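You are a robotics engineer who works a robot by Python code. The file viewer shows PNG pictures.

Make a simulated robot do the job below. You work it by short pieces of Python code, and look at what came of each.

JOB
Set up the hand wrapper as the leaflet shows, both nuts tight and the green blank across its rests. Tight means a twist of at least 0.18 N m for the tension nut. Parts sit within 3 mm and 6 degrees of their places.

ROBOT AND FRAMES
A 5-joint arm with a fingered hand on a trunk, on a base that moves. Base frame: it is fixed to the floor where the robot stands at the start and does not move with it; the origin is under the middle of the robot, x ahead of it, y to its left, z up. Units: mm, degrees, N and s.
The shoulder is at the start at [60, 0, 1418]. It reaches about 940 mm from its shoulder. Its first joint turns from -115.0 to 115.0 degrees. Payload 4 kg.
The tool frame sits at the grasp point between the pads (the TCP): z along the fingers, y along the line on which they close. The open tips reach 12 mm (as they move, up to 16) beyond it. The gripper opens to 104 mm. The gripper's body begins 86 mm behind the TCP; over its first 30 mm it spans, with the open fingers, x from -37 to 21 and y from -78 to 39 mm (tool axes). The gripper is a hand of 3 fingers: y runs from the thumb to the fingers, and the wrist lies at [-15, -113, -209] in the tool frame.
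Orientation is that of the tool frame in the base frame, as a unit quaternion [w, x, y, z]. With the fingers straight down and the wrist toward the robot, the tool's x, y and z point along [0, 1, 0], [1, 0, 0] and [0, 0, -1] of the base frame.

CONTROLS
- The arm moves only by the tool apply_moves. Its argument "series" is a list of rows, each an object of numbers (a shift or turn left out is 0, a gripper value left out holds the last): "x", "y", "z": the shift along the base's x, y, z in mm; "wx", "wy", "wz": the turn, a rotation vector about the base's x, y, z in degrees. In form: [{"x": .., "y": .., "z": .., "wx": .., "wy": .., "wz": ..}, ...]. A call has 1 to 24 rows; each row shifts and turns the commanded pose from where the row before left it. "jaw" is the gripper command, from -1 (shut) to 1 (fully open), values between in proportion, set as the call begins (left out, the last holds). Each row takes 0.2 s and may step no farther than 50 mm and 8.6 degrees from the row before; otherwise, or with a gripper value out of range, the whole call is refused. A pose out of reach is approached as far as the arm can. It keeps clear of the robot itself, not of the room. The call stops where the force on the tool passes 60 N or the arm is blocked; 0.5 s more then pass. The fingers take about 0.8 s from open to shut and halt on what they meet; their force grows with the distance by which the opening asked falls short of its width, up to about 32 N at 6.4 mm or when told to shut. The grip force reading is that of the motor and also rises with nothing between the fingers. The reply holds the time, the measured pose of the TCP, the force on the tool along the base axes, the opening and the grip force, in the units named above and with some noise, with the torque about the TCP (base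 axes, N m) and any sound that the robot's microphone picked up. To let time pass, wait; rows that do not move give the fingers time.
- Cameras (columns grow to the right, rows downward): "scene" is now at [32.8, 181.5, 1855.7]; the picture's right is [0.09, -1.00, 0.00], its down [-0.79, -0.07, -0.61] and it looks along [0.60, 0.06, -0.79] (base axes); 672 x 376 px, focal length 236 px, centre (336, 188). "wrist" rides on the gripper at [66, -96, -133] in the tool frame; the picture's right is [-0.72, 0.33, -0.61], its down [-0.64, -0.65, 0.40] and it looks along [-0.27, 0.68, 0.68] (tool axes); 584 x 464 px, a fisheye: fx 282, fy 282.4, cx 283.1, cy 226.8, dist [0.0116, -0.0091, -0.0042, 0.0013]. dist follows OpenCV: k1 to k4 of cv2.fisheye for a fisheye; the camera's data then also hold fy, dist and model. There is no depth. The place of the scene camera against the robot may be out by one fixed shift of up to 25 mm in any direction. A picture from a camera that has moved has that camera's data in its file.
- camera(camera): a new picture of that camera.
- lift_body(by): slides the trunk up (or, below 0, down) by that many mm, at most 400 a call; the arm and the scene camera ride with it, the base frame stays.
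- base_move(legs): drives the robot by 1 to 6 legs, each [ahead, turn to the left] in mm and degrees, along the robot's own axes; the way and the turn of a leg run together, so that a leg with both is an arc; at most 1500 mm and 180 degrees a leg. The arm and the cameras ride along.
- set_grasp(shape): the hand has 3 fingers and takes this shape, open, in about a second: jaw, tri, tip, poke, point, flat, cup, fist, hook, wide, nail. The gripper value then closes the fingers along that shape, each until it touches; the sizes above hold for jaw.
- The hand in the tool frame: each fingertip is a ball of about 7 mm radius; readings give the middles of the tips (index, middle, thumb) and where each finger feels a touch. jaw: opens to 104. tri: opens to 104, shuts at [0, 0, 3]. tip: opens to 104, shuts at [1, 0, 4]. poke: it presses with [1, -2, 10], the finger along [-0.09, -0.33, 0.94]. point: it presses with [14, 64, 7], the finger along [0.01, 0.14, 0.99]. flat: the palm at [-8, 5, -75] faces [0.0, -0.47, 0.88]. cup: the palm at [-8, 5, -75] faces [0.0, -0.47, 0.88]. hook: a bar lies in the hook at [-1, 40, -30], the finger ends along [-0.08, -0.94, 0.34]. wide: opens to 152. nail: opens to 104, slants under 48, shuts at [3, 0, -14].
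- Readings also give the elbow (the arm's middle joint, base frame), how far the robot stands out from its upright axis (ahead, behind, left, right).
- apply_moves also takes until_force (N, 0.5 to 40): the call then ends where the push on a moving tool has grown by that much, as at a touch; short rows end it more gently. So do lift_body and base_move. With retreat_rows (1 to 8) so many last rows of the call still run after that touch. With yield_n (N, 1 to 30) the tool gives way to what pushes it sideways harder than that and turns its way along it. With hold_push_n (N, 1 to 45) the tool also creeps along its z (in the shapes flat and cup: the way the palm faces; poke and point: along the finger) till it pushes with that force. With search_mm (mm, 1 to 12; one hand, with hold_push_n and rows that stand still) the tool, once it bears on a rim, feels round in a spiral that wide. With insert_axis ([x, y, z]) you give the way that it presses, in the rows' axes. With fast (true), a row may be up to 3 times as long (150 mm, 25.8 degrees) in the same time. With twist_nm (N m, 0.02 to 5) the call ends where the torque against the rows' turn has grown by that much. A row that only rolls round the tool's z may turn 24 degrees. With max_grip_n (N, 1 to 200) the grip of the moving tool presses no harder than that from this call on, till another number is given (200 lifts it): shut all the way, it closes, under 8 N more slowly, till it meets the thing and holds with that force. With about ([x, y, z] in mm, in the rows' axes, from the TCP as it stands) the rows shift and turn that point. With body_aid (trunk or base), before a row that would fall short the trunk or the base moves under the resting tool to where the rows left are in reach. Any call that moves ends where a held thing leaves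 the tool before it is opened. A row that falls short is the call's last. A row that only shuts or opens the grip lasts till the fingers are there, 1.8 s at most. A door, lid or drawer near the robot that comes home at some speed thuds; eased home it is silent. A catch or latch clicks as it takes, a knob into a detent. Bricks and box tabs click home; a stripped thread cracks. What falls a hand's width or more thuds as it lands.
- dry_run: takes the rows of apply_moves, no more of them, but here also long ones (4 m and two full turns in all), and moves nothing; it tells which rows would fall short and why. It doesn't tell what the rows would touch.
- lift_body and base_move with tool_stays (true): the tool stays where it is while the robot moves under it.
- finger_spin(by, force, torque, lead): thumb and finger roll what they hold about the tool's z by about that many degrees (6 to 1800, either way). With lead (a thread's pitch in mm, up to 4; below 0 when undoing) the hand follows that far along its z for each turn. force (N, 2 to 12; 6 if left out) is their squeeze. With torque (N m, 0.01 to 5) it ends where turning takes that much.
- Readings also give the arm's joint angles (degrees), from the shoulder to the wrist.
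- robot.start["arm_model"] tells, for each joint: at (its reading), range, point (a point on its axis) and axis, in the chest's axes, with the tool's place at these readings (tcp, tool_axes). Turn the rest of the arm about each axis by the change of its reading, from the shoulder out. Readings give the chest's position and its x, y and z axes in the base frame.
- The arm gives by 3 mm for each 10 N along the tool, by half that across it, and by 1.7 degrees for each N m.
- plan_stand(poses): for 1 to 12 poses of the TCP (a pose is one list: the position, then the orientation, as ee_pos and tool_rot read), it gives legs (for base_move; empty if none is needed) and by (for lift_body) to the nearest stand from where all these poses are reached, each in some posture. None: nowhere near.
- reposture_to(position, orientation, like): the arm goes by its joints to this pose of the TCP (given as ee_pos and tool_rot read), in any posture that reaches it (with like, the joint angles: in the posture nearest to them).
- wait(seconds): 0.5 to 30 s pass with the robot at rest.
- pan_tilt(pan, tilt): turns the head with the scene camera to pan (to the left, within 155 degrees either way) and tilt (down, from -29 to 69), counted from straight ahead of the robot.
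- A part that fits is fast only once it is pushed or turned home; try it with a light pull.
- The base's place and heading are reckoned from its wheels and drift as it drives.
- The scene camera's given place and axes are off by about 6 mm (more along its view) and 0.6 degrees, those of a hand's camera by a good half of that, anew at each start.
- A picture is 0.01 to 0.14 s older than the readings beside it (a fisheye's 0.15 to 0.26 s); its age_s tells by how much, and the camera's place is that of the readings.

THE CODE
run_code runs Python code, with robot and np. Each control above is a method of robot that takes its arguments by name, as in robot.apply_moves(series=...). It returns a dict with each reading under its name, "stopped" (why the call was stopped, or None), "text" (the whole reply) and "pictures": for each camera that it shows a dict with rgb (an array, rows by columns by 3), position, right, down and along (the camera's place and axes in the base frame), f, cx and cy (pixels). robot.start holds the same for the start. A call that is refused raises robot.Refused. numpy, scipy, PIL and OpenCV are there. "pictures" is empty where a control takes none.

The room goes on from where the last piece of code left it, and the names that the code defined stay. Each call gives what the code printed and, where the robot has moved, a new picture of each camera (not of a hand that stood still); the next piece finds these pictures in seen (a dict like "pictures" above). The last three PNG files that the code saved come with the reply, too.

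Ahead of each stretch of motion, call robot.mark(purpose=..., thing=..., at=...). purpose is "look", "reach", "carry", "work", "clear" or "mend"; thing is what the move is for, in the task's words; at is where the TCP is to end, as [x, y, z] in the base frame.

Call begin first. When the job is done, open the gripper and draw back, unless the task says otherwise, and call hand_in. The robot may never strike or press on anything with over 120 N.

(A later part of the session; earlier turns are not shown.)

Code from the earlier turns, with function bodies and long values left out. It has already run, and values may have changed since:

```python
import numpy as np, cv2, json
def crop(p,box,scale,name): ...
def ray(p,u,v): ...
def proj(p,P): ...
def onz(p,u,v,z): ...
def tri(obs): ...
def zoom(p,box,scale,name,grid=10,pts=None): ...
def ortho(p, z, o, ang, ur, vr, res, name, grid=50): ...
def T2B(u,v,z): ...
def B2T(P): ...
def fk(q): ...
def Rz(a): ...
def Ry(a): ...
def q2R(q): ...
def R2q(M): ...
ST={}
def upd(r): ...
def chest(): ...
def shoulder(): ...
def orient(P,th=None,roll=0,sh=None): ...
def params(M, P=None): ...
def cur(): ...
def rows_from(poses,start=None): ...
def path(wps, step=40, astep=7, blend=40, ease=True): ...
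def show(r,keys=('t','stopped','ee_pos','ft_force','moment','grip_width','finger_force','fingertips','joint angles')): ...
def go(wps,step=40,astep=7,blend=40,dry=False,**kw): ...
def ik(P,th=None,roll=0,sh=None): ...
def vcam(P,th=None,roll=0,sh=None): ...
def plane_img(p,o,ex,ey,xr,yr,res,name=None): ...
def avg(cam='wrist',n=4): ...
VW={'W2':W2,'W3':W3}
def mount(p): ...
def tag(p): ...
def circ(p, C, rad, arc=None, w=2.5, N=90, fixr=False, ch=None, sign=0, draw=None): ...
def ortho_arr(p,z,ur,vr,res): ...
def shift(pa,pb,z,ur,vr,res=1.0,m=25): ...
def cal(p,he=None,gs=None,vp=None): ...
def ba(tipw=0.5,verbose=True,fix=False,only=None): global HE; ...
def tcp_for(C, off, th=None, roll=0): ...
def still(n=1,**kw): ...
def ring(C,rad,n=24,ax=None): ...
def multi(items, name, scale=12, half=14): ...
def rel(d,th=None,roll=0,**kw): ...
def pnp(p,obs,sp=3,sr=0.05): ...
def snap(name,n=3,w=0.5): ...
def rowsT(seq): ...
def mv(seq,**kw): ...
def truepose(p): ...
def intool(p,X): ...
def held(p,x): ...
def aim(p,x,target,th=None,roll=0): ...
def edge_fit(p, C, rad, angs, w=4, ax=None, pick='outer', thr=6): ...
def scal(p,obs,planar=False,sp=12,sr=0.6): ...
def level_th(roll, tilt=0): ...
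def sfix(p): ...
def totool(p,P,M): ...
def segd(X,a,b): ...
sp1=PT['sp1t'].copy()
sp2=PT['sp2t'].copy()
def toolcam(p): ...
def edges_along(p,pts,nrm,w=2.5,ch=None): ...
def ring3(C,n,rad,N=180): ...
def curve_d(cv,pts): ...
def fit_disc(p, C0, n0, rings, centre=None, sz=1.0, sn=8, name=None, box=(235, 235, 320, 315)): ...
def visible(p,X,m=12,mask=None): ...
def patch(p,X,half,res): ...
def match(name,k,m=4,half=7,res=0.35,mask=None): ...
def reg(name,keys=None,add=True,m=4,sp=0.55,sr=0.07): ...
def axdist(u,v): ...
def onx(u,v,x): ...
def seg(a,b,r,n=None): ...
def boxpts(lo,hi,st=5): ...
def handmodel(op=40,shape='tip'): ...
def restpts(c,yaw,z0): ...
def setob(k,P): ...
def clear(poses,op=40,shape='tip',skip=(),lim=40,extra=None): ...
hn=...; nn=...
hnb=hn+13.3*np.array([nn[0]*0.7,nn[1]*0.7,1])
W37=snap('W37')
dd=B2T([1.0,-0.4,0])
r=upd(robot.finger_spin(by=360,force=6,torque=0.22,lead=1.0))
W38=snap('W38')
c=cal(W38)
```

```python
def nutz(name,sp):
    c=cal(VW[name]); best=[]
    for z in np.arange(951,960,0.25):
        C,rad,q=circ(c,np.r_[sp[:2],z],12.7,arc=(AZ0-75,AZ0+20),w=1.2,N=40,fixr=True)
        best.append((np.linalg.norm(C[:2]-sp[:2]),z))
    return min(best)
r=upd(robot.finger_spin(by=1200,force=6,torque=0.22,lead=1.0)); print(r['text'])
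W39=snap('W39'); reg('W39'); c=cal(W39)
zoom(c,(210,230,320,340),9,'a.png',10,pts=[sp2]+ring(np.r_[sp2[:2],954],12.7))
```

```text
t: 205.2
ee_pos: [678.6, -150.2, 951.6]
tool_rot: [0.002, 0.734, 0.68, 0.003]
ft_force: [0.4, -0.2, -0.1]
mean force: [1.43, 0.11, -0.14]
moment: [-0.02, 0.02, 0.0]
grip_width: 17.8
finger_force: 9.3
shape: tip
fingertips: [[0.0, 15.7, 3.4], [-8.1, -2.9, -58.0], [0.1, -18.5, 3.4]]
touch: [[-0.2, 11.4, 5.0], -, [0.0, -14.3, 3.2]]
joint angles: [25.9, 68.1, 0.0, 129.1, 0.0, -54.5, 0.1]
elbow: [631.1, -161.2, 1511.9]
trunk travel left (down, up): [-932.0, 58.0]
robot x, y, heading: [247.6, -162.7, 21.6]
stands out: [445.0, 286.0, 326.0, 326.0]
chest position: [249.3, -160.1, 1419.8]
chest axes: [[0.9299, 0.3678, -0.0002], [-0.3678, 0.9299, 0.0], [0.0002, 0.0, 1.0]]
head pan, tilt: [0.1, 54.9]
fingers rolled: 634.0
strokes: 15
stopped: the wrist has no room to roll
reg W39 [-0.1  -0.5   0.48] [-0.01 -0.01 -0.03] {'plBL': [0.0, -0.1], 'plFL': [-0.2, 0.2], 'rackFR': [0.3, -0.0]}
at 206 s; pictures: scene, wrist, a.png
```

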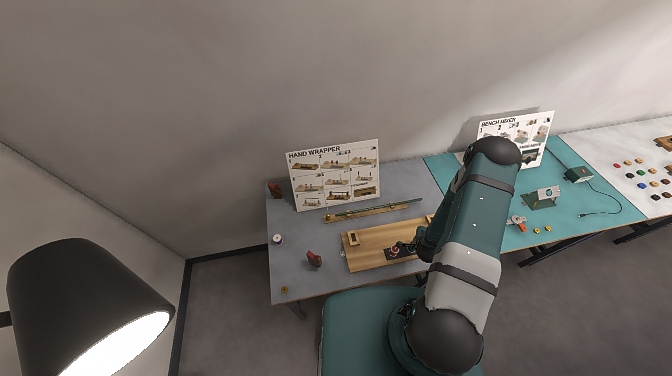

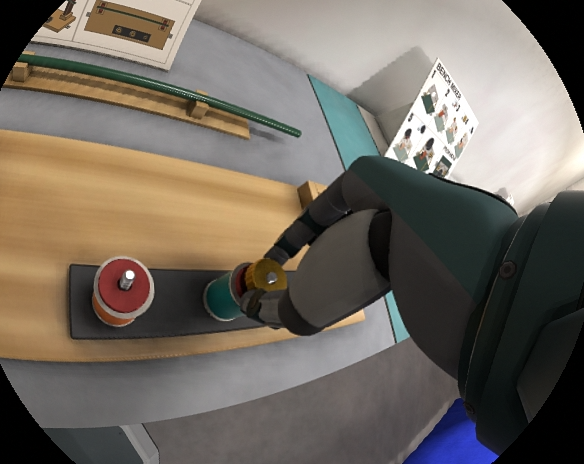

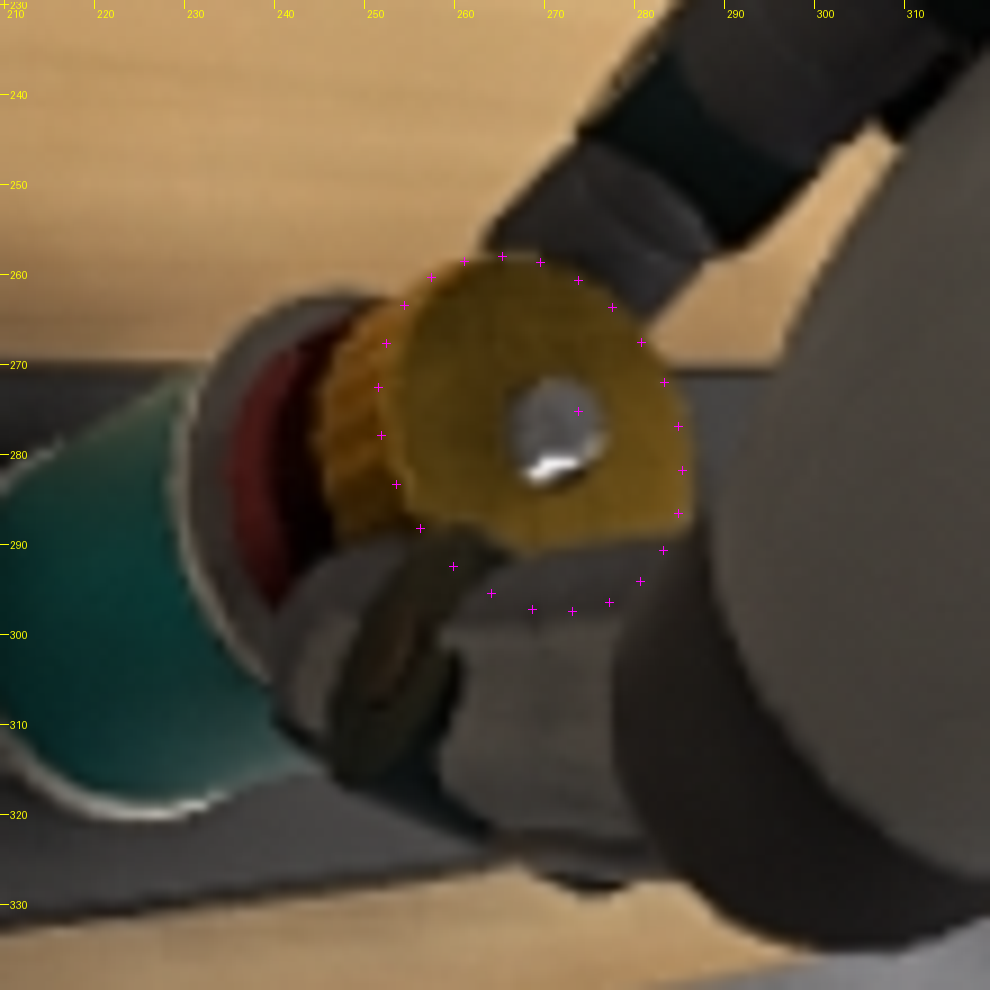

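```python
r=still(1,max_grip_n=200)
r=upd(robot.finger_spin(by=180,force=12,torque=0.2,lead=1.0)); print(r['text'])
W40=snap('W40'); reg('W40'); c=cal(W40)
zoom(c,(210,230,320,340),9,'a.png',10,pts=[sp2]+ring(np.r_[sp2[:2],954],12.7))
```

```text
{'t': 206.4, 'stopped': None, 'ee_pos': [678.8, -150.3, 951.4], 'ft_force': [1.7, 0.3, 0.5], 'moment': [-0.02, -0.02, -0.02], 'grip_width': 16.3, 'finger_force': 31.9, 'fingertips': [[-0.4, 15.7, 4.5], [-8.1, -2.9, -58.0], [-0.3, -18.0, 2.1]], 'joint angles': [25.9, 68.1, 0.0, 129.1, 0.0, -54.6, 0.1]}
   ['mean force: [1.94, 0.2, 0.12]', 'touch: [[0.2, 10.8, 4.1], -, [0.7, -13.9, 3.2]]', "joints allow a turn about the tool's z of: [0.0, 0.0]"]
t: 217.3
ee_pos: [676.9, -151.2, 950.7]
tool_rot: [0.002, 0.734, 0.68, 0.002]
ft_force: [1.0, -0.6, -0.1]
mean force: [-0.02, -0.38, 0.26]
moment: [0.03, -0.02, 0.02]
grip_width: 22.8
finger_force: 8.7
shape: tip
fingertips: [[-0.5, 17.5, 3.7], [-8.8, -2.2, -58.5], [-0.3, -18.0, 2.1]]
touch: [[0.7, 13.1, 3.9], -, [1.0, -13.3, 3.5]]
joint angles: [26.0, 68.2, 0.0, 129.3, 0.0, -54.7, 0.0]
elbow: [634.3, -164.4, 1508.3]
trunk travel left (down, up): [-932.0, 58.0]
robot x, y, heading: [247.6, -162.7, 21.6]
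stands out: [447.0, 286.0, 326.0, 326.0]
chest position: [249.1, -160.2, 1419.8]
chest axes: [[0.9299, 0.3678, 0.0], [-0.3678, 0.9299, 0.0], [0.0, 0.0, 1.0]]
head pan, tilt: [0.1, 54.9]
fingers rolled: 64.0
strokes: 2
stopped: the wrist has no room to roll
reg W40 [-0.34  0.44  0.5 ] [ 0.03 -0.04 -0.01] {'plBL': [-0.0, -0.1], 'plFL': [-0.1, 0.0], 'rackFR': [0.2, -0.1]}
at 218 s; pictures: scene, wrist, a.png
```

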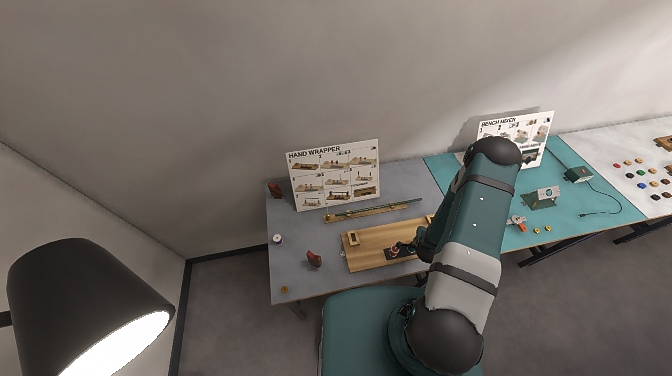

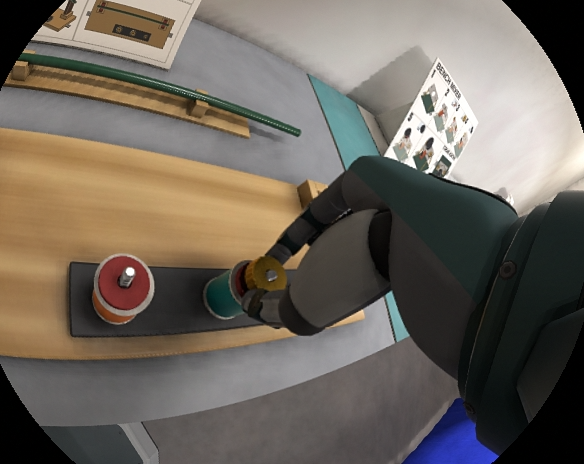

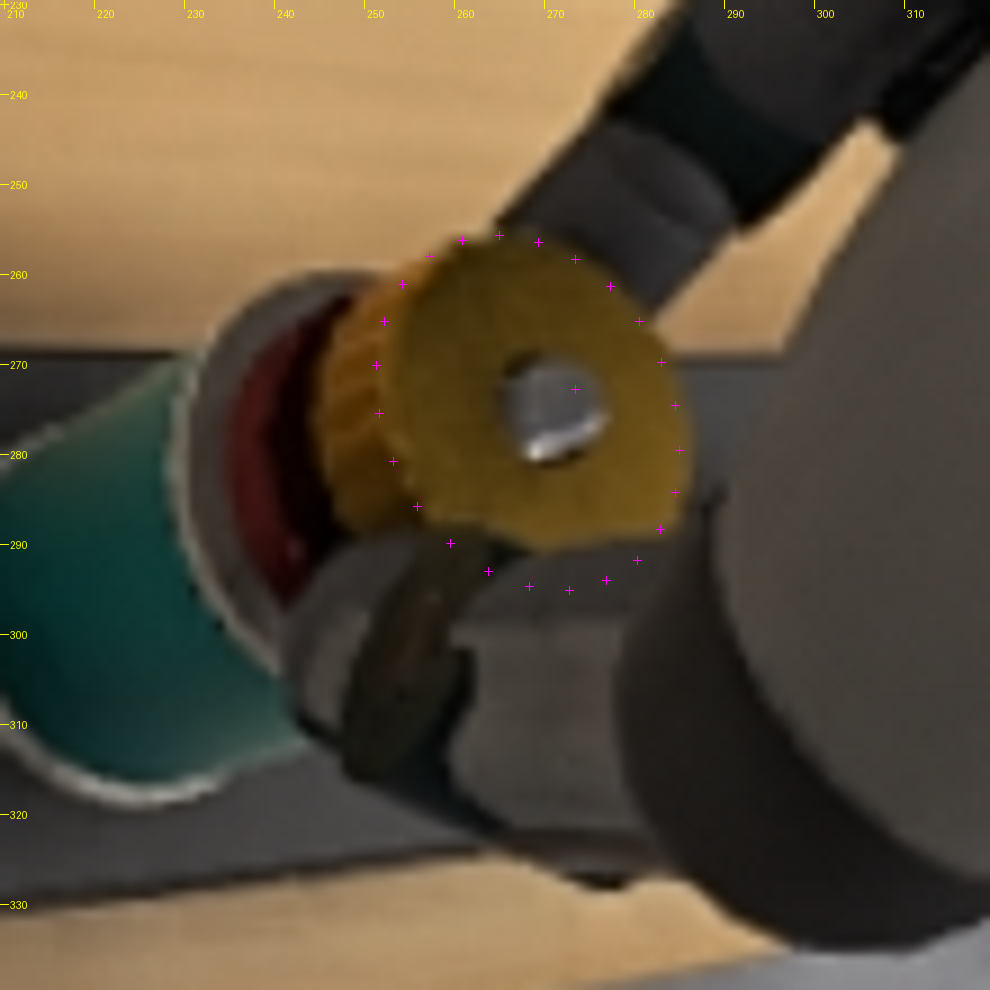

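```python
def roll_rows(r0,r1,piv,step=2.5):
    # turn about the tool point piv, pinch axis kept level; rows are differences of planned poses
    C=cur()[0]+cur()[1]@piv; n=max(1,int(np.ceil(abs(r1-r0)/step))); ps=[]
    for ro in np.linspace(r0,r1,n+1):
        th=level_th(ro); P=tcp_for(C,piv,th,ro); ps.append((P,orient(P,th,ro)[0]))
    return rows_from(ps[1:],ps[0])
def mom(n=2):
    m=[];f=[]
    for _ in range(n):
        r=upd(robot.wait(seconds=0.5)); m.append(r['moment']); f.append(r.get('mean force',r['ft_force']))
    return np.mean(m,0).round(3),np.mean(f,0).round(1)
PIV=np.array([0,-0.5,3.5])
r=still(1,jaw=-1,max_grip_n=200)
r=upd(robot.apply_moves(series=roll_rows(0,10,PIV),twist_nm=0.28)); show(r)
print(mom(2))
```

```text
{'t': 218.5, 'stopped': None, 'ee_pos': [677.2, -150.4, 952.6], 'ft_force': [1.0, 3.1, -0.5], 'moment': [0.01, -0.05, 0.08], 'grip_width': 22.2, 'finger_force': 23.1, 'fingertips': [[1.8, 15.5, 3.5], [-8.9, -1.9, -58.5], [-1.9, -17.5, 1.8]], 'joint angles': [25.9, 68.2, 0.0, 129.2, 0.0, -54.7, 0.1]}
   ['mean force: [-0.34, 0.5, -0.2]', 'touch: [[1.2, 12.6, 2.8], -, [-1.2, -12.7, 2.1]]', "joints allow a turn about the tool's z of: [0.0, 0.0]"]
{'t': 219.7, 'stopped': None, 'ee_pos': [677.3, -147.7, 950.7], 'ft_force': [1.2, 12.8, 0.2], 'moment': [0.02, -0.04, 0.25], 'grip_width': 19.0, 'finger_force': 32.3, 'fingertips': [[2.1, 14.9, 2.4], [-8.9, -1.9, -58.5], [2.1, -15.5, 2.3]], 'joint angles': [26.6, 68.9, 0.0, 129.3, 0.0, -55.9, 10.0]}
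   ['touch: [[1.0, 11.8, 2.9], -, [0.8, -11.9, 2.0]]', "joints allow a turn about the tool's z of: [0.0, 0.0]"]
(array([ 0.025, -0.035,  0.205]), array([ 1.3, 12.5,  0.1]))
at 221 s; pictures: scene, wrist
```

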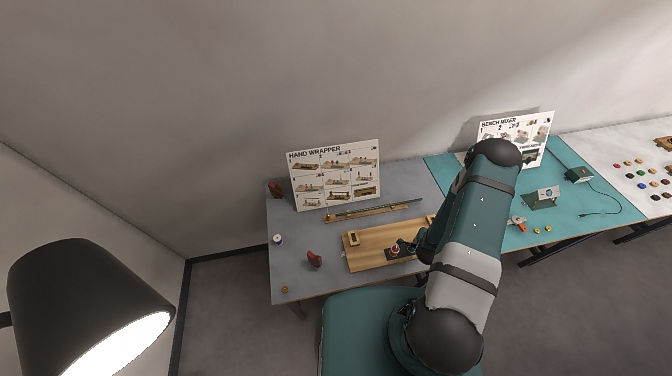

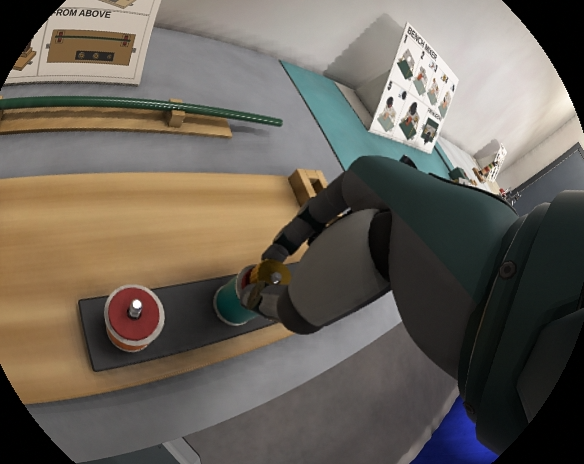

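```python
rows=roll_rows(10,14,PIV,2)
for x in rows: x['y']+=0.3
r=upd(robot.apply_moves(series=rows,twist_nm=0.1)); show(r)
print(mom(3))
```

```text
{'t': 221.5, 'stopped': None, 'ee_pos': [686.1, -151.5, 952.3], 'ft_force': [16.3, 6.2, -2.1], 'moment': [0.04, 0.03, 0.05], 'grip_width': 16.5, 'finger_force': 31.7, 'fingertips': [[1.8, 7.2, 0.4], [-8.9, -1.9, -58.5], [11.0, 8.4, -7.9]], 'joint angles': [27.1, 69.1, 0.0, 129.0, 0.0, -56.7, 14.2]}
   ['touch: [[3.1, 6.0, -1.4], -, -]', "joints allow a turn about the tool's z of: [0.0, 0.0]"]
(array([-0.003, -0.037, -0.02 ]), array([15.9, -1.9,  0.6]))
at 223 s; pictures: scene, wrist
```

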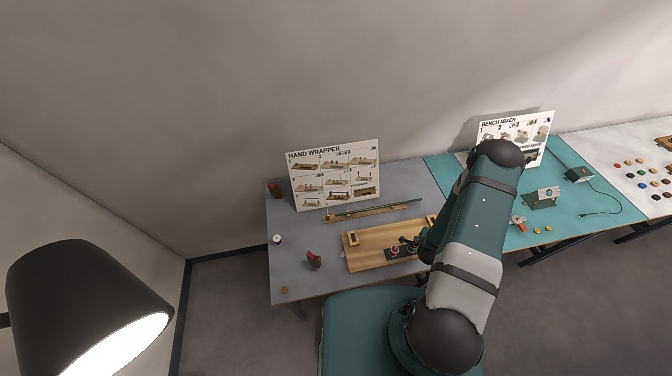

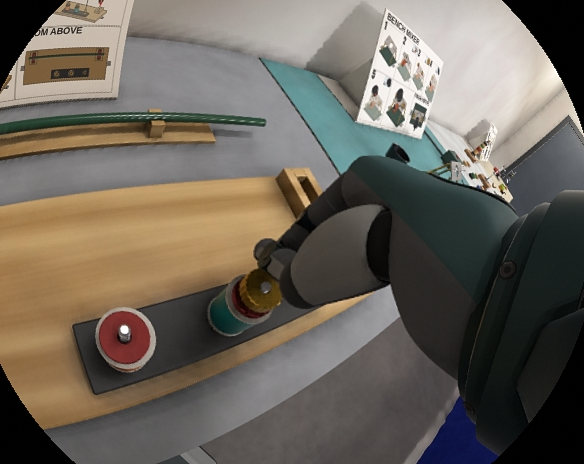

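```python
print(ST['chest position'],ST['robot x, y, heading'])
robot.mark(purpose='clear',thing='tension nut',at=(cur()[0]+[0,0,25]).tolist())
r=upd(robot.apply_moves(series=[{},{'z':5},{'z':9},{'z':10}],max_grip_n=2)); show(r)
W41=snap('W41'); reg('W41'); c=cal(W41); print(ST['chest position'],ST['robot x, y, heading'],ST['fingertips'])
zoom(c,(190,230,320,360),8,'a.png',10,pts=[sp2]+ring(np.r_[sp2[:2],954],12.7))
```

```text
[249.3, -158.3, 1418.5] [247.6, -162.7, 21.6]
{'t': 223.9, 'stopped': 'stopped in row 1: the held thing left the tool; the commanded pose is now the measured one', 'ee_pos': [687.5, -151.4, 954.2], 'ft_force': [6.4, -2.1, -0.6], 'moment': [-0.01, 0.0, 0.01], 'grip_width': 4.5, 'finger_force': 17.3, 'fingertips': [[1.3, 7.2, 3.3], [-8.9, -1.9, -58.5], [10.3, 8.5, -3.9]], 'joint angles': [27.4, 68.8, 0.0, 128.7, 0.0, -56.5, 14.3]}
   ["joints allow a turn about the tool's z of: [0.0, 0.0]", 'stopped in row 1: the held thing left the tool; the commanded pose is now the measured one']
reg W41 [ 0.59 -1.07 -0.18] [-0.04  0.04  0.07] {'plBL': [0.0, -0.2], 'plFL': [0.4, 0.4], 'rackFR': [-0.5, -0.1]}
[248.6, -158.3, 1418.5] [247.5, -162.7, 21.6] [[1.0, 10.2, 4.9], [-8.8, -3.5, -48.6], [10.1, 7.3, -1.1]]
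at 224 s; pictures: scene, wrist, a.png
```

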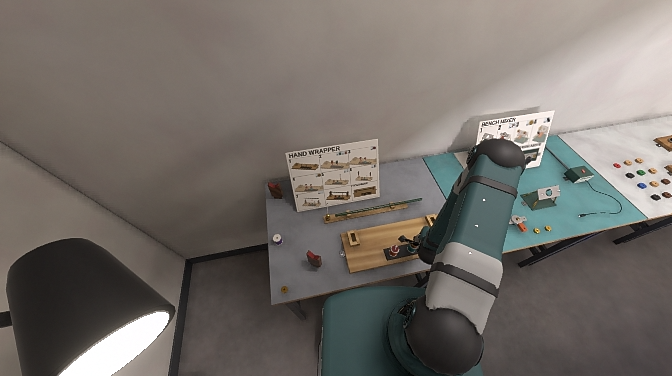

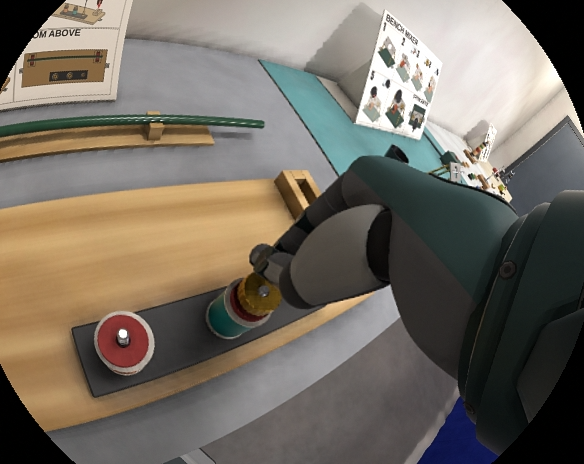

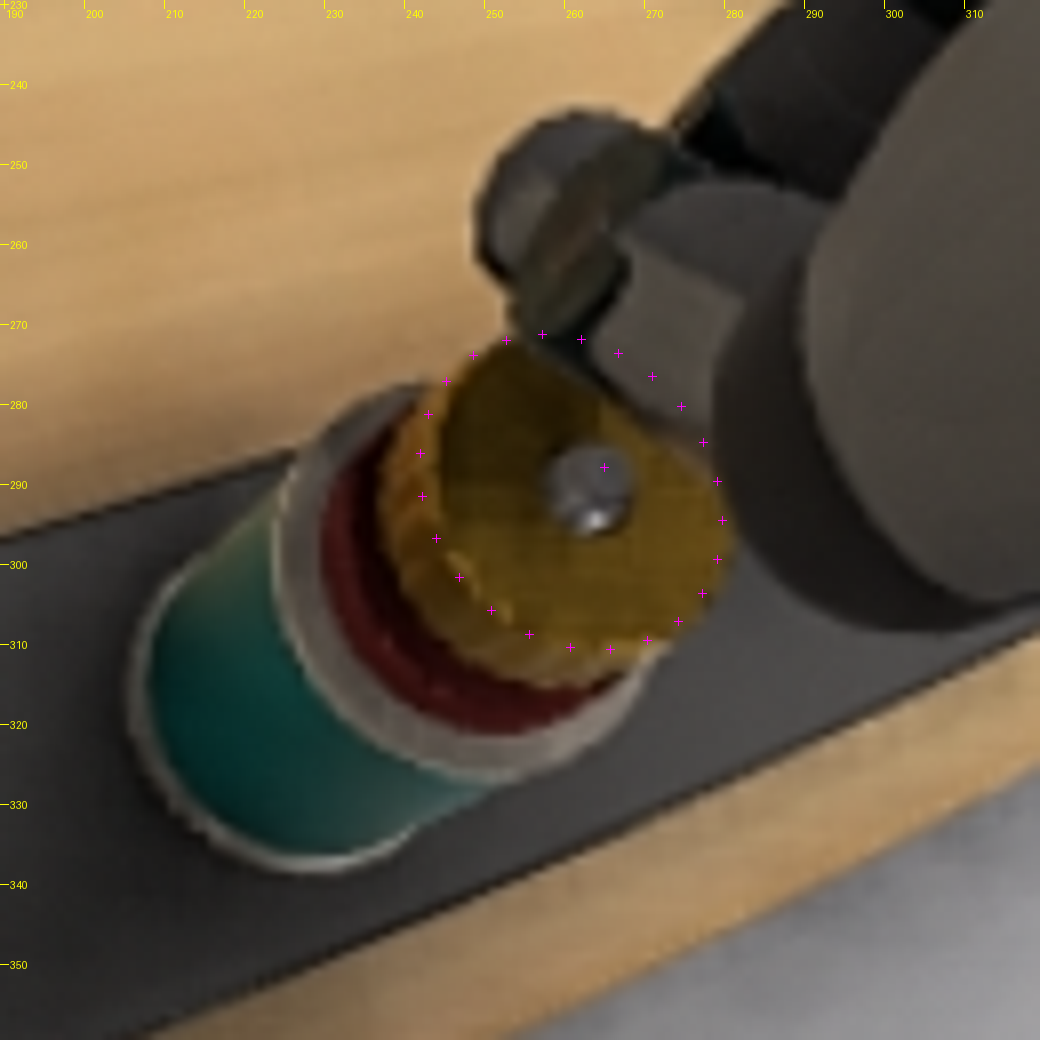

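```python
n2=T2B(-44.6,433,875.4); P0=cur()[0]
r=upd(robot.apply_moves(series=[{'z':8},{'z':15}])); show(r)
Ph=tcp_for(n2+[0,0,28],[0,-1,3.6])
wp=[(P0+[0,0,65],None,0),(T2B(283,520,1025),None,0),(T2B(90,490,1025),None,0),(T2B(-30,440,990),None,0),(Ph,None,0)]
ps=path(wp,blend=50); print(len(ps),clear(ps,40,'tip',skip=('sp2',)),max(ik(P)[2] for P,M in ps))
print(robot.dry_run(series=rows_from(ps))['text'])
```

```text
{'t': 225.3, 'stopped': None, 'ee_pos': [682.8, -152.6, 976.5], 'ft_force': [0.4, 0.5, 0.2], 'moment': [0.0, -0.05, 0.01], 'grip_width': 0.0, 'finger_force': 1.9, 'fingertips': [[1.2, 8.1, 4.2], [-8.8, -4.2, -53.8], [7.9, 2.0, -0.3]], 'joint angles': [27.4, 64.6, 0.0, 132.2, 0.0, -55.3, 14.2]}
   ["joints allow a turn about the tool's z of: [0.0, 0.0]"]
19 {'near': (34, 'fingers', 12)} 142.6
every row is in reach
fingertips at the last pose, as now bent (base frame): [[334.0, 291.0, 903.0], [342.0, 278.0, 961.0], [326.0, 285.0, 907.0]]
at 225 s; pictures: scene, wrist
```

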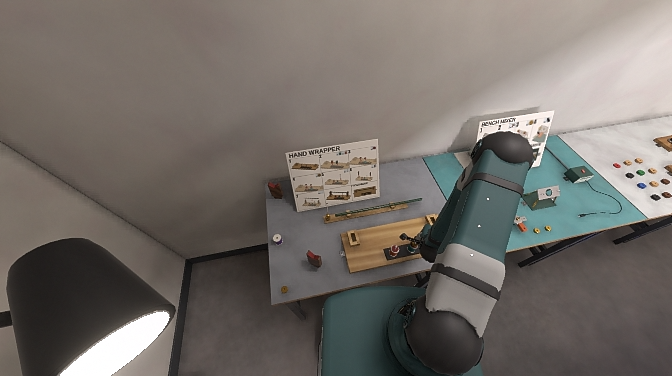

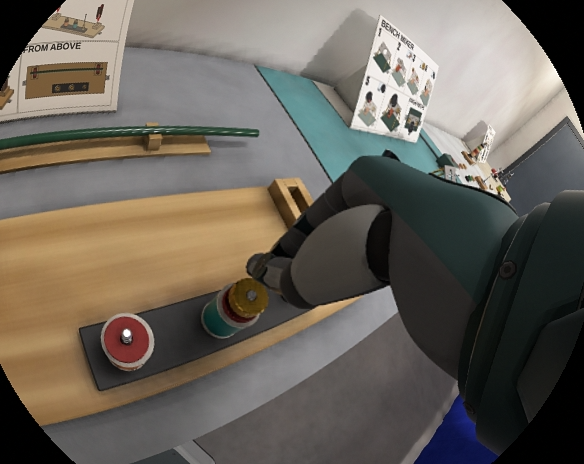

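```python
robot.mark(purpose='reach',thing='second tension nut',at=(n2-[0,0,1]).tolist())
r=go(wp,blend=50,jaw=-0.2,max_grip_n=8)
W42=snap('W42'); c=cal(W42)
zoom(c,(190,230,320,360),8,'a.png',10,pts=[n2]+ring(n2,12.7)+[held(W42,t) for t in W42['tips']])
print(ST['fingertips'])
```

```text
{'t': 229.7, 'stopped': None, 'ee_pos': [332.8, 282.6, 903.7], 'ft_force': [0.3, -0.6, 0.5], 'moment': [0.0, -0.01, 0.01], 'grip_width': 42.2, 'finger_force': 0.1, 'fingertips': [[0.0, 28.5, 4.3], [-9.0, -4.2, -47.0], [0.1, -28.7, 3.4]], 'joint angles': [-62.5, 75.2, 0.0, 115.7, 0.0, -47.8, 0.0]}
   ["joints allow a turn about the tool's z of: [0.0, 0.0]"]
[[0.0, 28.5, 4.3], [-9.0, -4.2, -47.0], [0.1, -28.7, 3.4]]
at 230 s; pictures: scene, wrist, a.png
```

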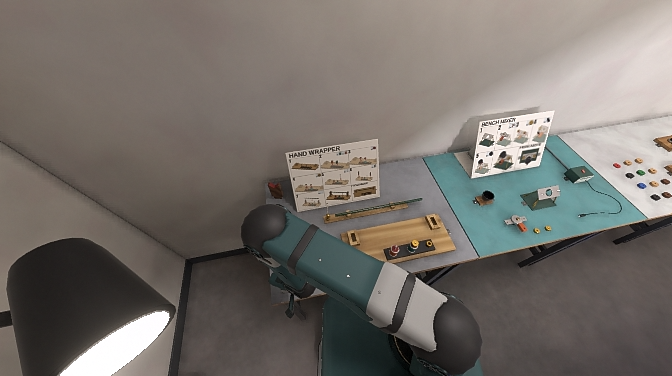

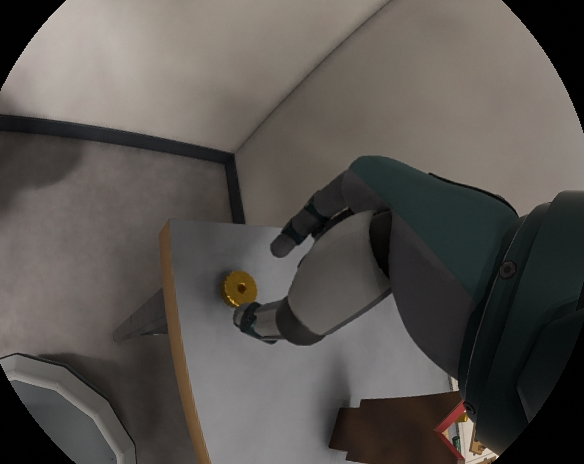

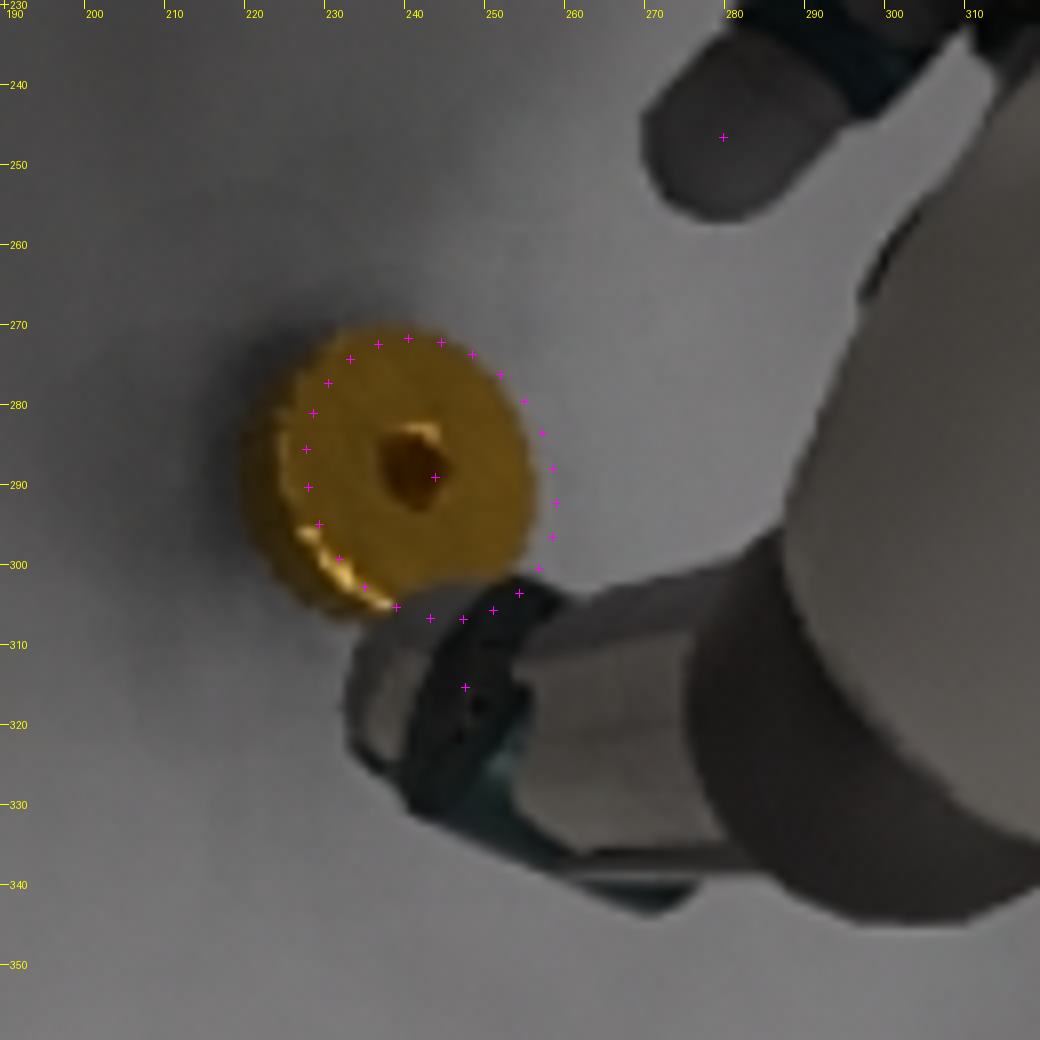

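```python
n2=onz(c,241.4,288.2,875.2)
d=aim(W42,[0,-1,-0.7],n2); print(B2T(d))
r=rel(d,step=12,until_force=3.5)
W43=snap('W43'); c=cal(W43)
zoom(c,(210,230,320,340),9,'a.png',10,pts=[n2]+ring(n2,12.7)+[held(W43,t) for t in W43['tips']])
print(intool(W43,n2))
zoom(W43,(330,360,500,464),6,'b.png',10)
```

```text
[ -0.4829014   -2.40569561 -29.81442328]
{'t': 231.9, 'stopped': None, 'ee_pos': [329.8, 283.0, 877.0], 'ft_force': [0.2, -0.3, -0.2], 'moment': [0.01, 0.01, -0.01], 'grip_width': 42.2, 'finger_force': 0.0, 'fingertips': [[0.0, 28.5, 4.3], [-9.0, -4.2, -47.0], [0.1, -28.7, 3.4]], 'joint angles': [-62.8, 79.9, 0.0, 111.7, 0.0, -48.5, 0.3]}
   ["joints allow a turn about the tool's z of: [0.0, 0.0]"]
[ 0.3922563  -1.53749278  2.04964596]
at 232 s; pictures: scene, wrist, a.png, b.png
```

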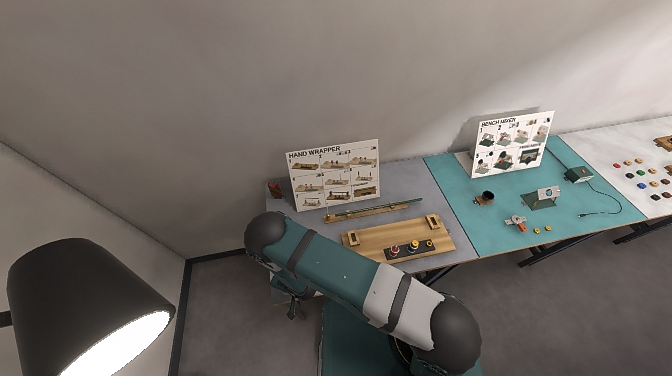

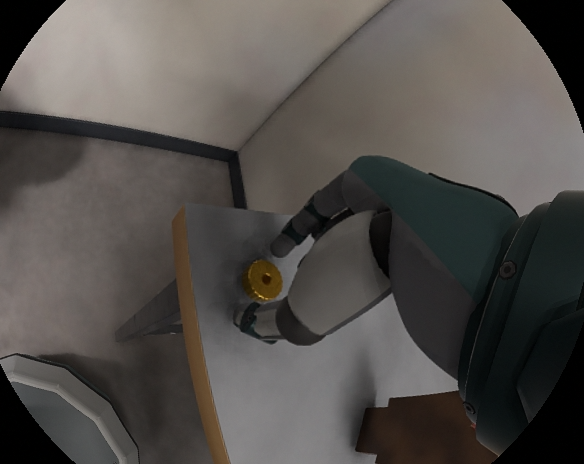

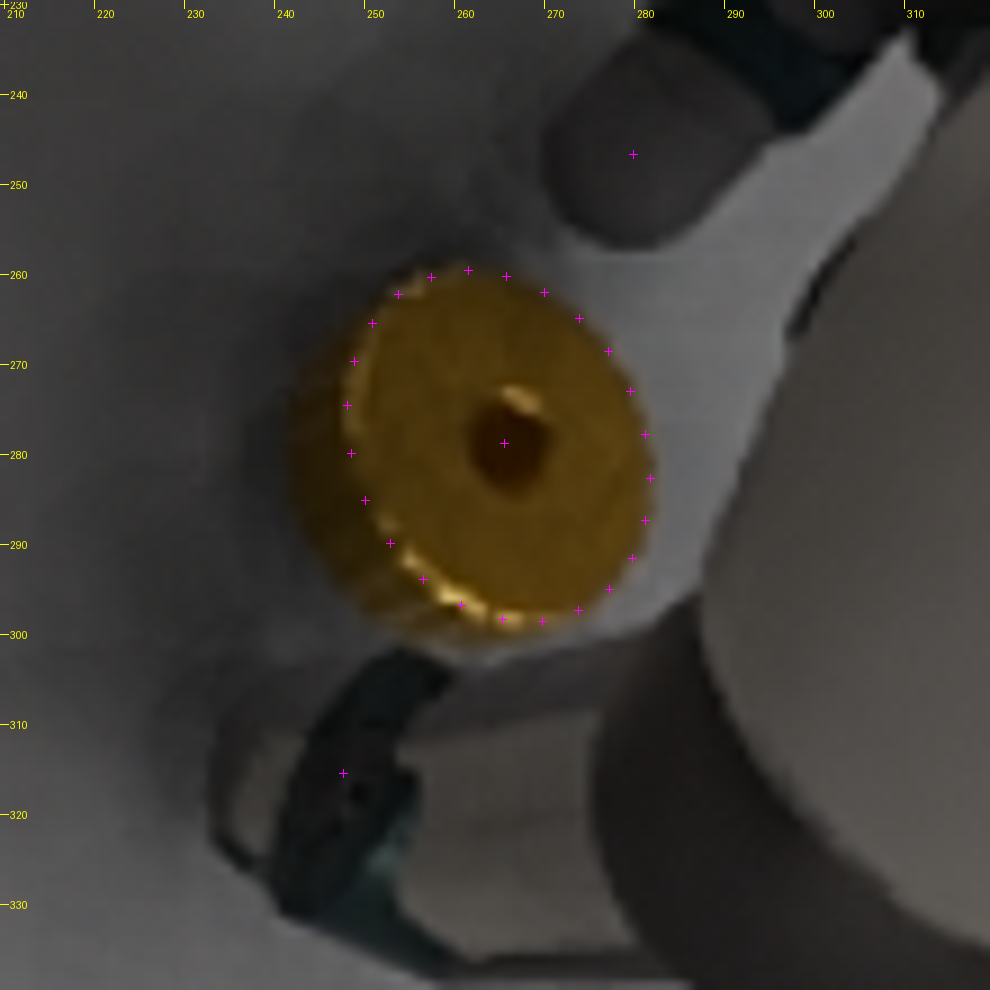

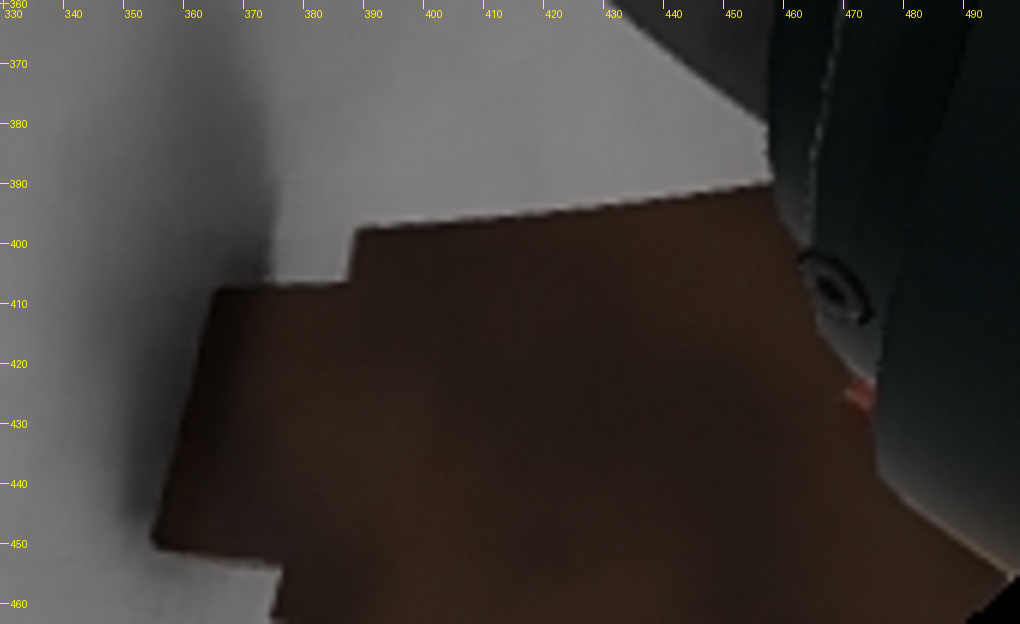

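```python
r=mv([(0,0,-2.7)])
r=still(1,jaw=-1,max_grip_n=8)
W44=snap('W44'); print(intool(W44,n2),ST['fingertips'])
if 15<ST['grip_width']<26:
    hn=np.array([0,-0.8,-1.]); P0=cur()[0]; Ph=tcp_for(sp1+[0,0,9],hn+[0,0,13.3])
    wp=[(P0+[0,0,120],None,0),(T2B(90,490,1030),None,0),(T2B(283,520,1022),None,0),(Ph+T2B(-15,5,22),None,0),(Ph,None,0)]
    ps=path(wp,blend=50); print(len(ps),clear(ps,22,'tip'),max(ik(P)[2] for P,M in ps))
    robot.mark(purpose='carry',thing='second tension nut',at=(Ph-[0,0,25]).tolist())
    r=go(wp,blend=50)
    W45=snap('W45'); reg('W45'); c=cal(W45)
    zoom(c,(210,230,320,340),9,'a.png',10,pts=[sp1,held(W45,hn)]+ring(held(W45,hn),12.7))
```

```text
{'t': 233.0, 'stopped': None, 'ee_pos': [329.5, 282.3, 874.5], 'ft_force': [-0.5, 0.2, -0.2], 'moment': [-0.01, -0.01, 0.02], 'grip_width': 42.2, 'finger_force': 0.1, 'fingertips': [[0.0, 28.5, 4.3], [-9.0, -4.2, -47.0], [0.1, -28.7, 3.4]], 'joint angles': [-62.8, 80.2, 0.0, 111.4, 0.0, -48.5, 0.3]}
   ["joints allow a turn about the tool's z of: [0.0, 0.0]"]
{'t': 234.7, 'stopped': None, 'ee_pos': [329.5, 282.5, 874.3], 'ft_force': [0.0, 0.1, -0.2], 'moment': [-0.02, -0.03, 0.02], 'grip_width': 26.0, 'finger_force': 4.2, 'fingertips': [[0.2, 17.5, 3.5], [-9.2, -2.5, -52.0], [1.1, -19.3, 3.5]], 'joint angles': [-62.8, 80.3, 0.0, 111.3, 0.0, -48.5, 0.3]}
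   ['mean force: [-0.01, 0.02, 0.01]', 'touch: [[-0.9, 13.2, 2.7], -, [-0.2, -13.0, 3.7]]', "joints allow a turn about the tool's z of: [0.0, 0.0]"]
[ 0.0101833  -1.11566185 -0.43141759] [[0.8, 17.8, 2.6], [-7.8, -2.6, -54.7], [-0.5, -19.4, 1.7]]
at 235 s; pictures: scene, wrist
```

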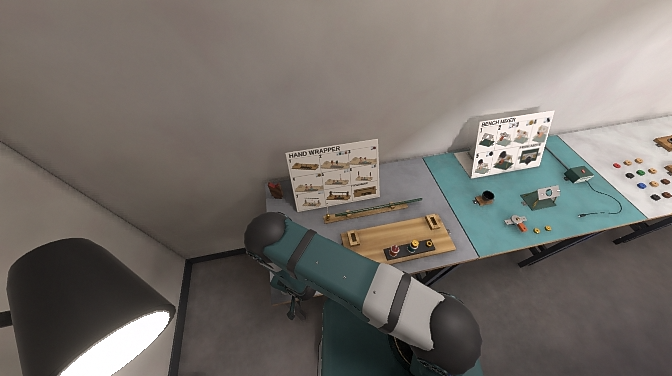

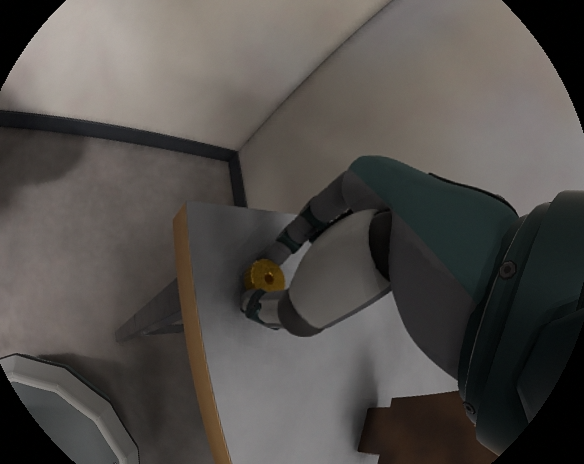

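```python
print(ST['grip_width'])
r=upd(robot.wait(seconds=0.5)); show(r)
if r['finger_force']>5:
    hn=np.array([0,-0.8,-0.5]); P0=cur()[0]; Ph=tcp_for(sp1+[0,0,9],hn+[0,0,13.3])
    wp=[(P0+[0,0,120],None,0),(T2B(90,490,1030),None,0),(T2B(283,520,1022),None,0),(Ph+T2B(-15,5,22),None,0),(Ph,None,0)]
    ps=path(wp,blend=50); print(len(ps),clear(ps,22,'tip'),max(ik(P)[2] for P,M in ps))
    robot.mark(purpose='carry',thing='second tension nut',at=(Ph-[0,0,25]).tolist())
    r=go(wp,blend=50)
    W45=snap('W45'); reg('W45'); c=cal(W45)
    zoom(c,(210,230,320,340),9,'a.png',10,pts=[sp1,held(W45,hn)]+ring(held(W45,hn),12.7))
```

```text
26.2
{'t': 235.7, 'stopped': None, 'ee_pos': [329.6, 282.5, 874.3], 'ft_force': [0.3, -0.2, 0.2], 'moment': [0.01, -0.02, 0.02], 'grip_width': 23.9, 'finger_force': 6.2, 'fingertips': [[0.0, 18.2, 4.0], [-7.8, -3.6, -57.5], [0.7, -18.6, 2.7]], 'joint angles': [-62.8, 80.3, 0.0, 111.3, 0.0, -48.5, 0.3]}
   ['mean force: [0.08, 0.03, 0.05]', 'touch: [[-0.6, 12.7, 3.7], -, [-0.4, -13.3, 3.1]]']
17 {'near': (38, 'fingers', 6), 'sp1': (8, 'thumb', 16)} 142.5
{'t': 239.6, 'stopped': None, 'ee_pos': [631.7, -81.5, 981.7], 'ft_force': [0.0, 0.1, -1.0], 'moment': [0.0, -0.01, -0.02], 'grip_width': 22.0, 'finger_force': 8.2, 'fingertips': [[0.0, 18.2, 4.0], [-7.5, -3.1, -58.0], [-0.1, -17.7, 3.2]], 'joint angles': [14.5, 64.3, 0.0, 138.6, 0.0, -60.0, -0.3]}
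   ['touch: [[-1.1, 12.8, 4.3], -, [-1.4, -11.8, 2.5]]', "joints allow a turn about the tool's z of: [0.0, 0.0]"]
reg W45 [0.22 0.3  0.19] [ 0.   -0.02  0.02] {'plBL': [-0.0, -0.1], 'plFL': [0.2, -0.0], 'sLoFR': [-0.0, 0.2], 'sLoFL': [0.0, -0.1], 'sLoBL': [-0.2, -0.2], 'sLoBR': [0.2, 0.6], 'sLiFR': [-0.1, -0.2], 'sLiFL': [0.5, 0.0], 'sLiBL': [-0.2, -0.2], 'sLiBR': [-0.1, 0.2], 'boardBL': [-0.2, -0.1]}
at 240 s; pictures: scene, wrist, a.png
```

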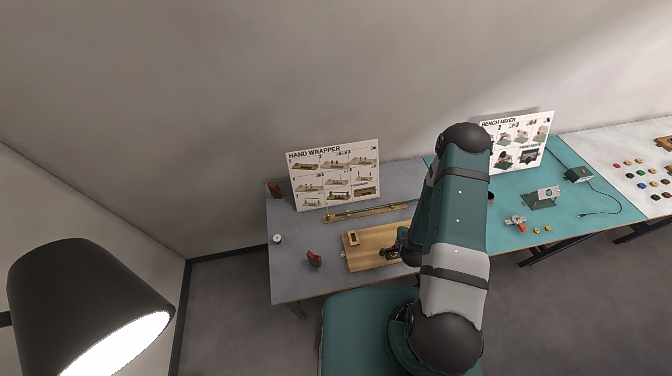

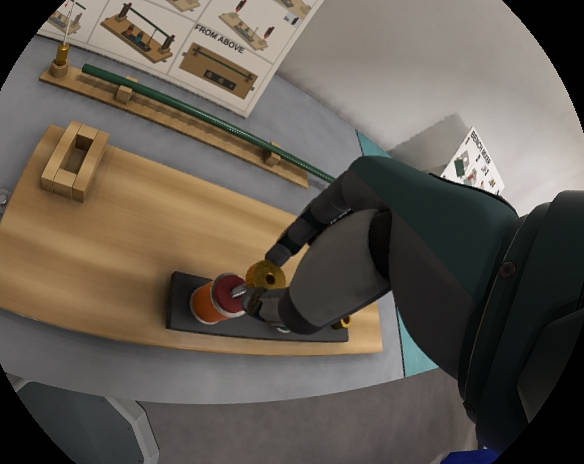

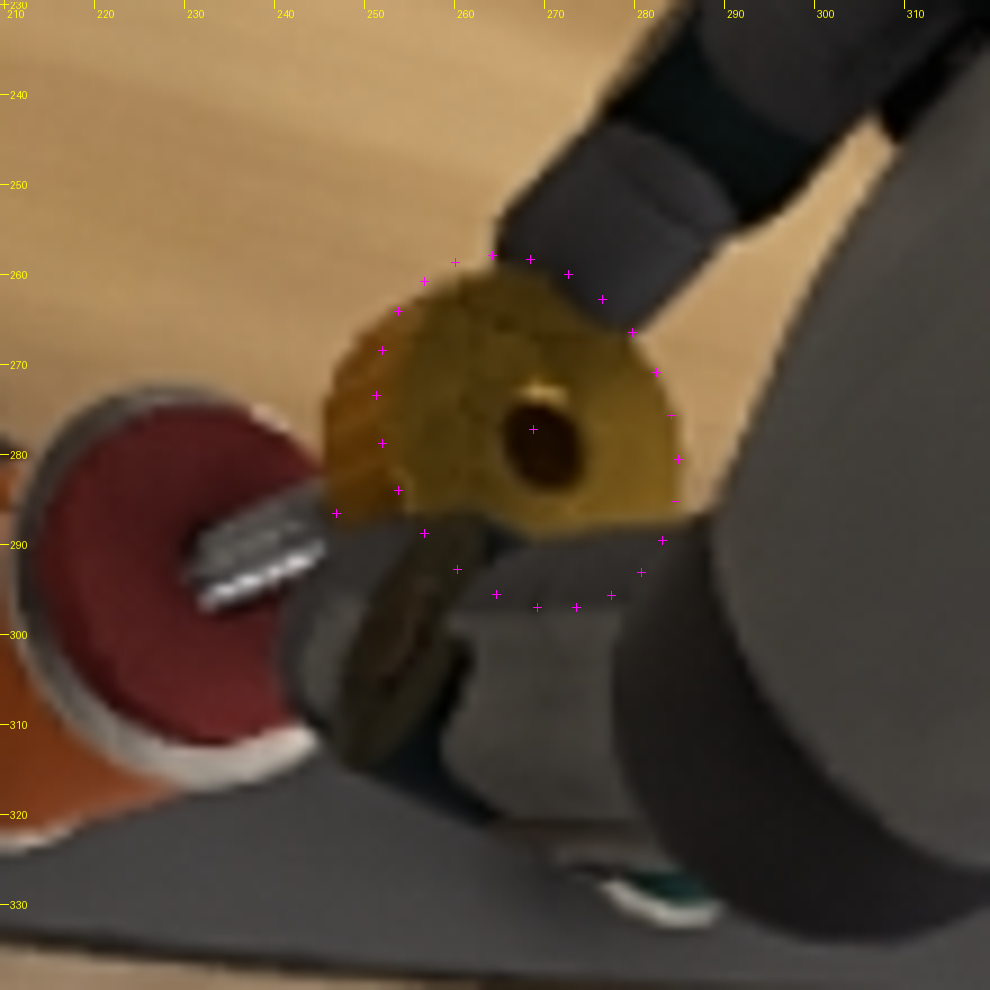

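```python
top=[(265,259.7),(258,262.5),(254,269),(253.2,278),(254.5,285),(281,268.5),(284.3,275),(285.5,283)]
bot=[(245.3,277),(247,270),(250.5,266),(246,285)]
hn,nn=fit_disc(W45,np.array([-1,-1,0.]),np.array([0,0,1.]),[(12.7,0,top),(12.7,9.3,bot)],centre=(269.9,278.9),sz=0.6,sn=10)
hnb=hn+13.3*np.array([nn[0]*0.5,nn[1]*0.5,1])
d=aim(W45,hnb,sp1+[0,0,1.5]); print(B2T(d))
r=rel(d,step=6)
W46=snap('W46'); reg('W46'); c=cal(W46)
print(B2T(held(W46,hnb)).round(2),B2T(sp1).round(2),params(truepose(W46)[1]))
```

```text
disc [-1.55 -0.79  0.22] tilt [2.1 0.7] sd [0.3 0.5 0.6 1.2 1.5] rms 0.51 world axis [-0.024  0.028 -0.999]
[-3.19323941 -0.07048404 -7.47652675]
{'t': 240.8, 'stopped': None, 'ee_pos': [629.4, -77.8, 974.1], 'ft_force': [-0.5, -0.3, -0.5], 'moment': [0.01, 0.02, 0.0], 'grip_width': 22.0, 'finger_force': 8.2, 'fingertips': [[0.0, 18.2, 4.0], [-7.5, -3.1, -58.0], [-0.1, -17.7, 3.2]], 'joint angles': [14.0, 66.0, 0.0, 137.6, 0.0, -60.7, 0.1]}
   ['touch: [[-0.3, 12.4, 4.1], -, [-1.8, -12.1, 2.9]]', "joints allow a turn about the tool's z of: [0.0, 0.0]"]
reg W46 [0.52 0.16 0.  ] [-0.02 -0.02  0.03] {'plBL': [0.1, -0.2], 'plFL': [0.1, -0.1], 'sLoFR': [0.1, 0.3], 'sLoFL': [0.1, -0.2], 'sLoBL': [-0.2, -0.4], 'sLoBR': [-0.0, 0.4], 'sLiFR': [-0.0, -0.1], 'sLiFL': [0.5, 0.1], 'sLiBL': [-0.2, -0.1], 'sLiBR': [-0.2, 0.2], 'boardBL': [-0.2, -0.1]}
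[421.5  475.09 960.27] [421.57 474.26 958.94] (np.float64(142.94450001762965), np.float64(0.14655479171025174), np.float64(7.695692876026549))
at 241 s; pictures: scene, wrist
```

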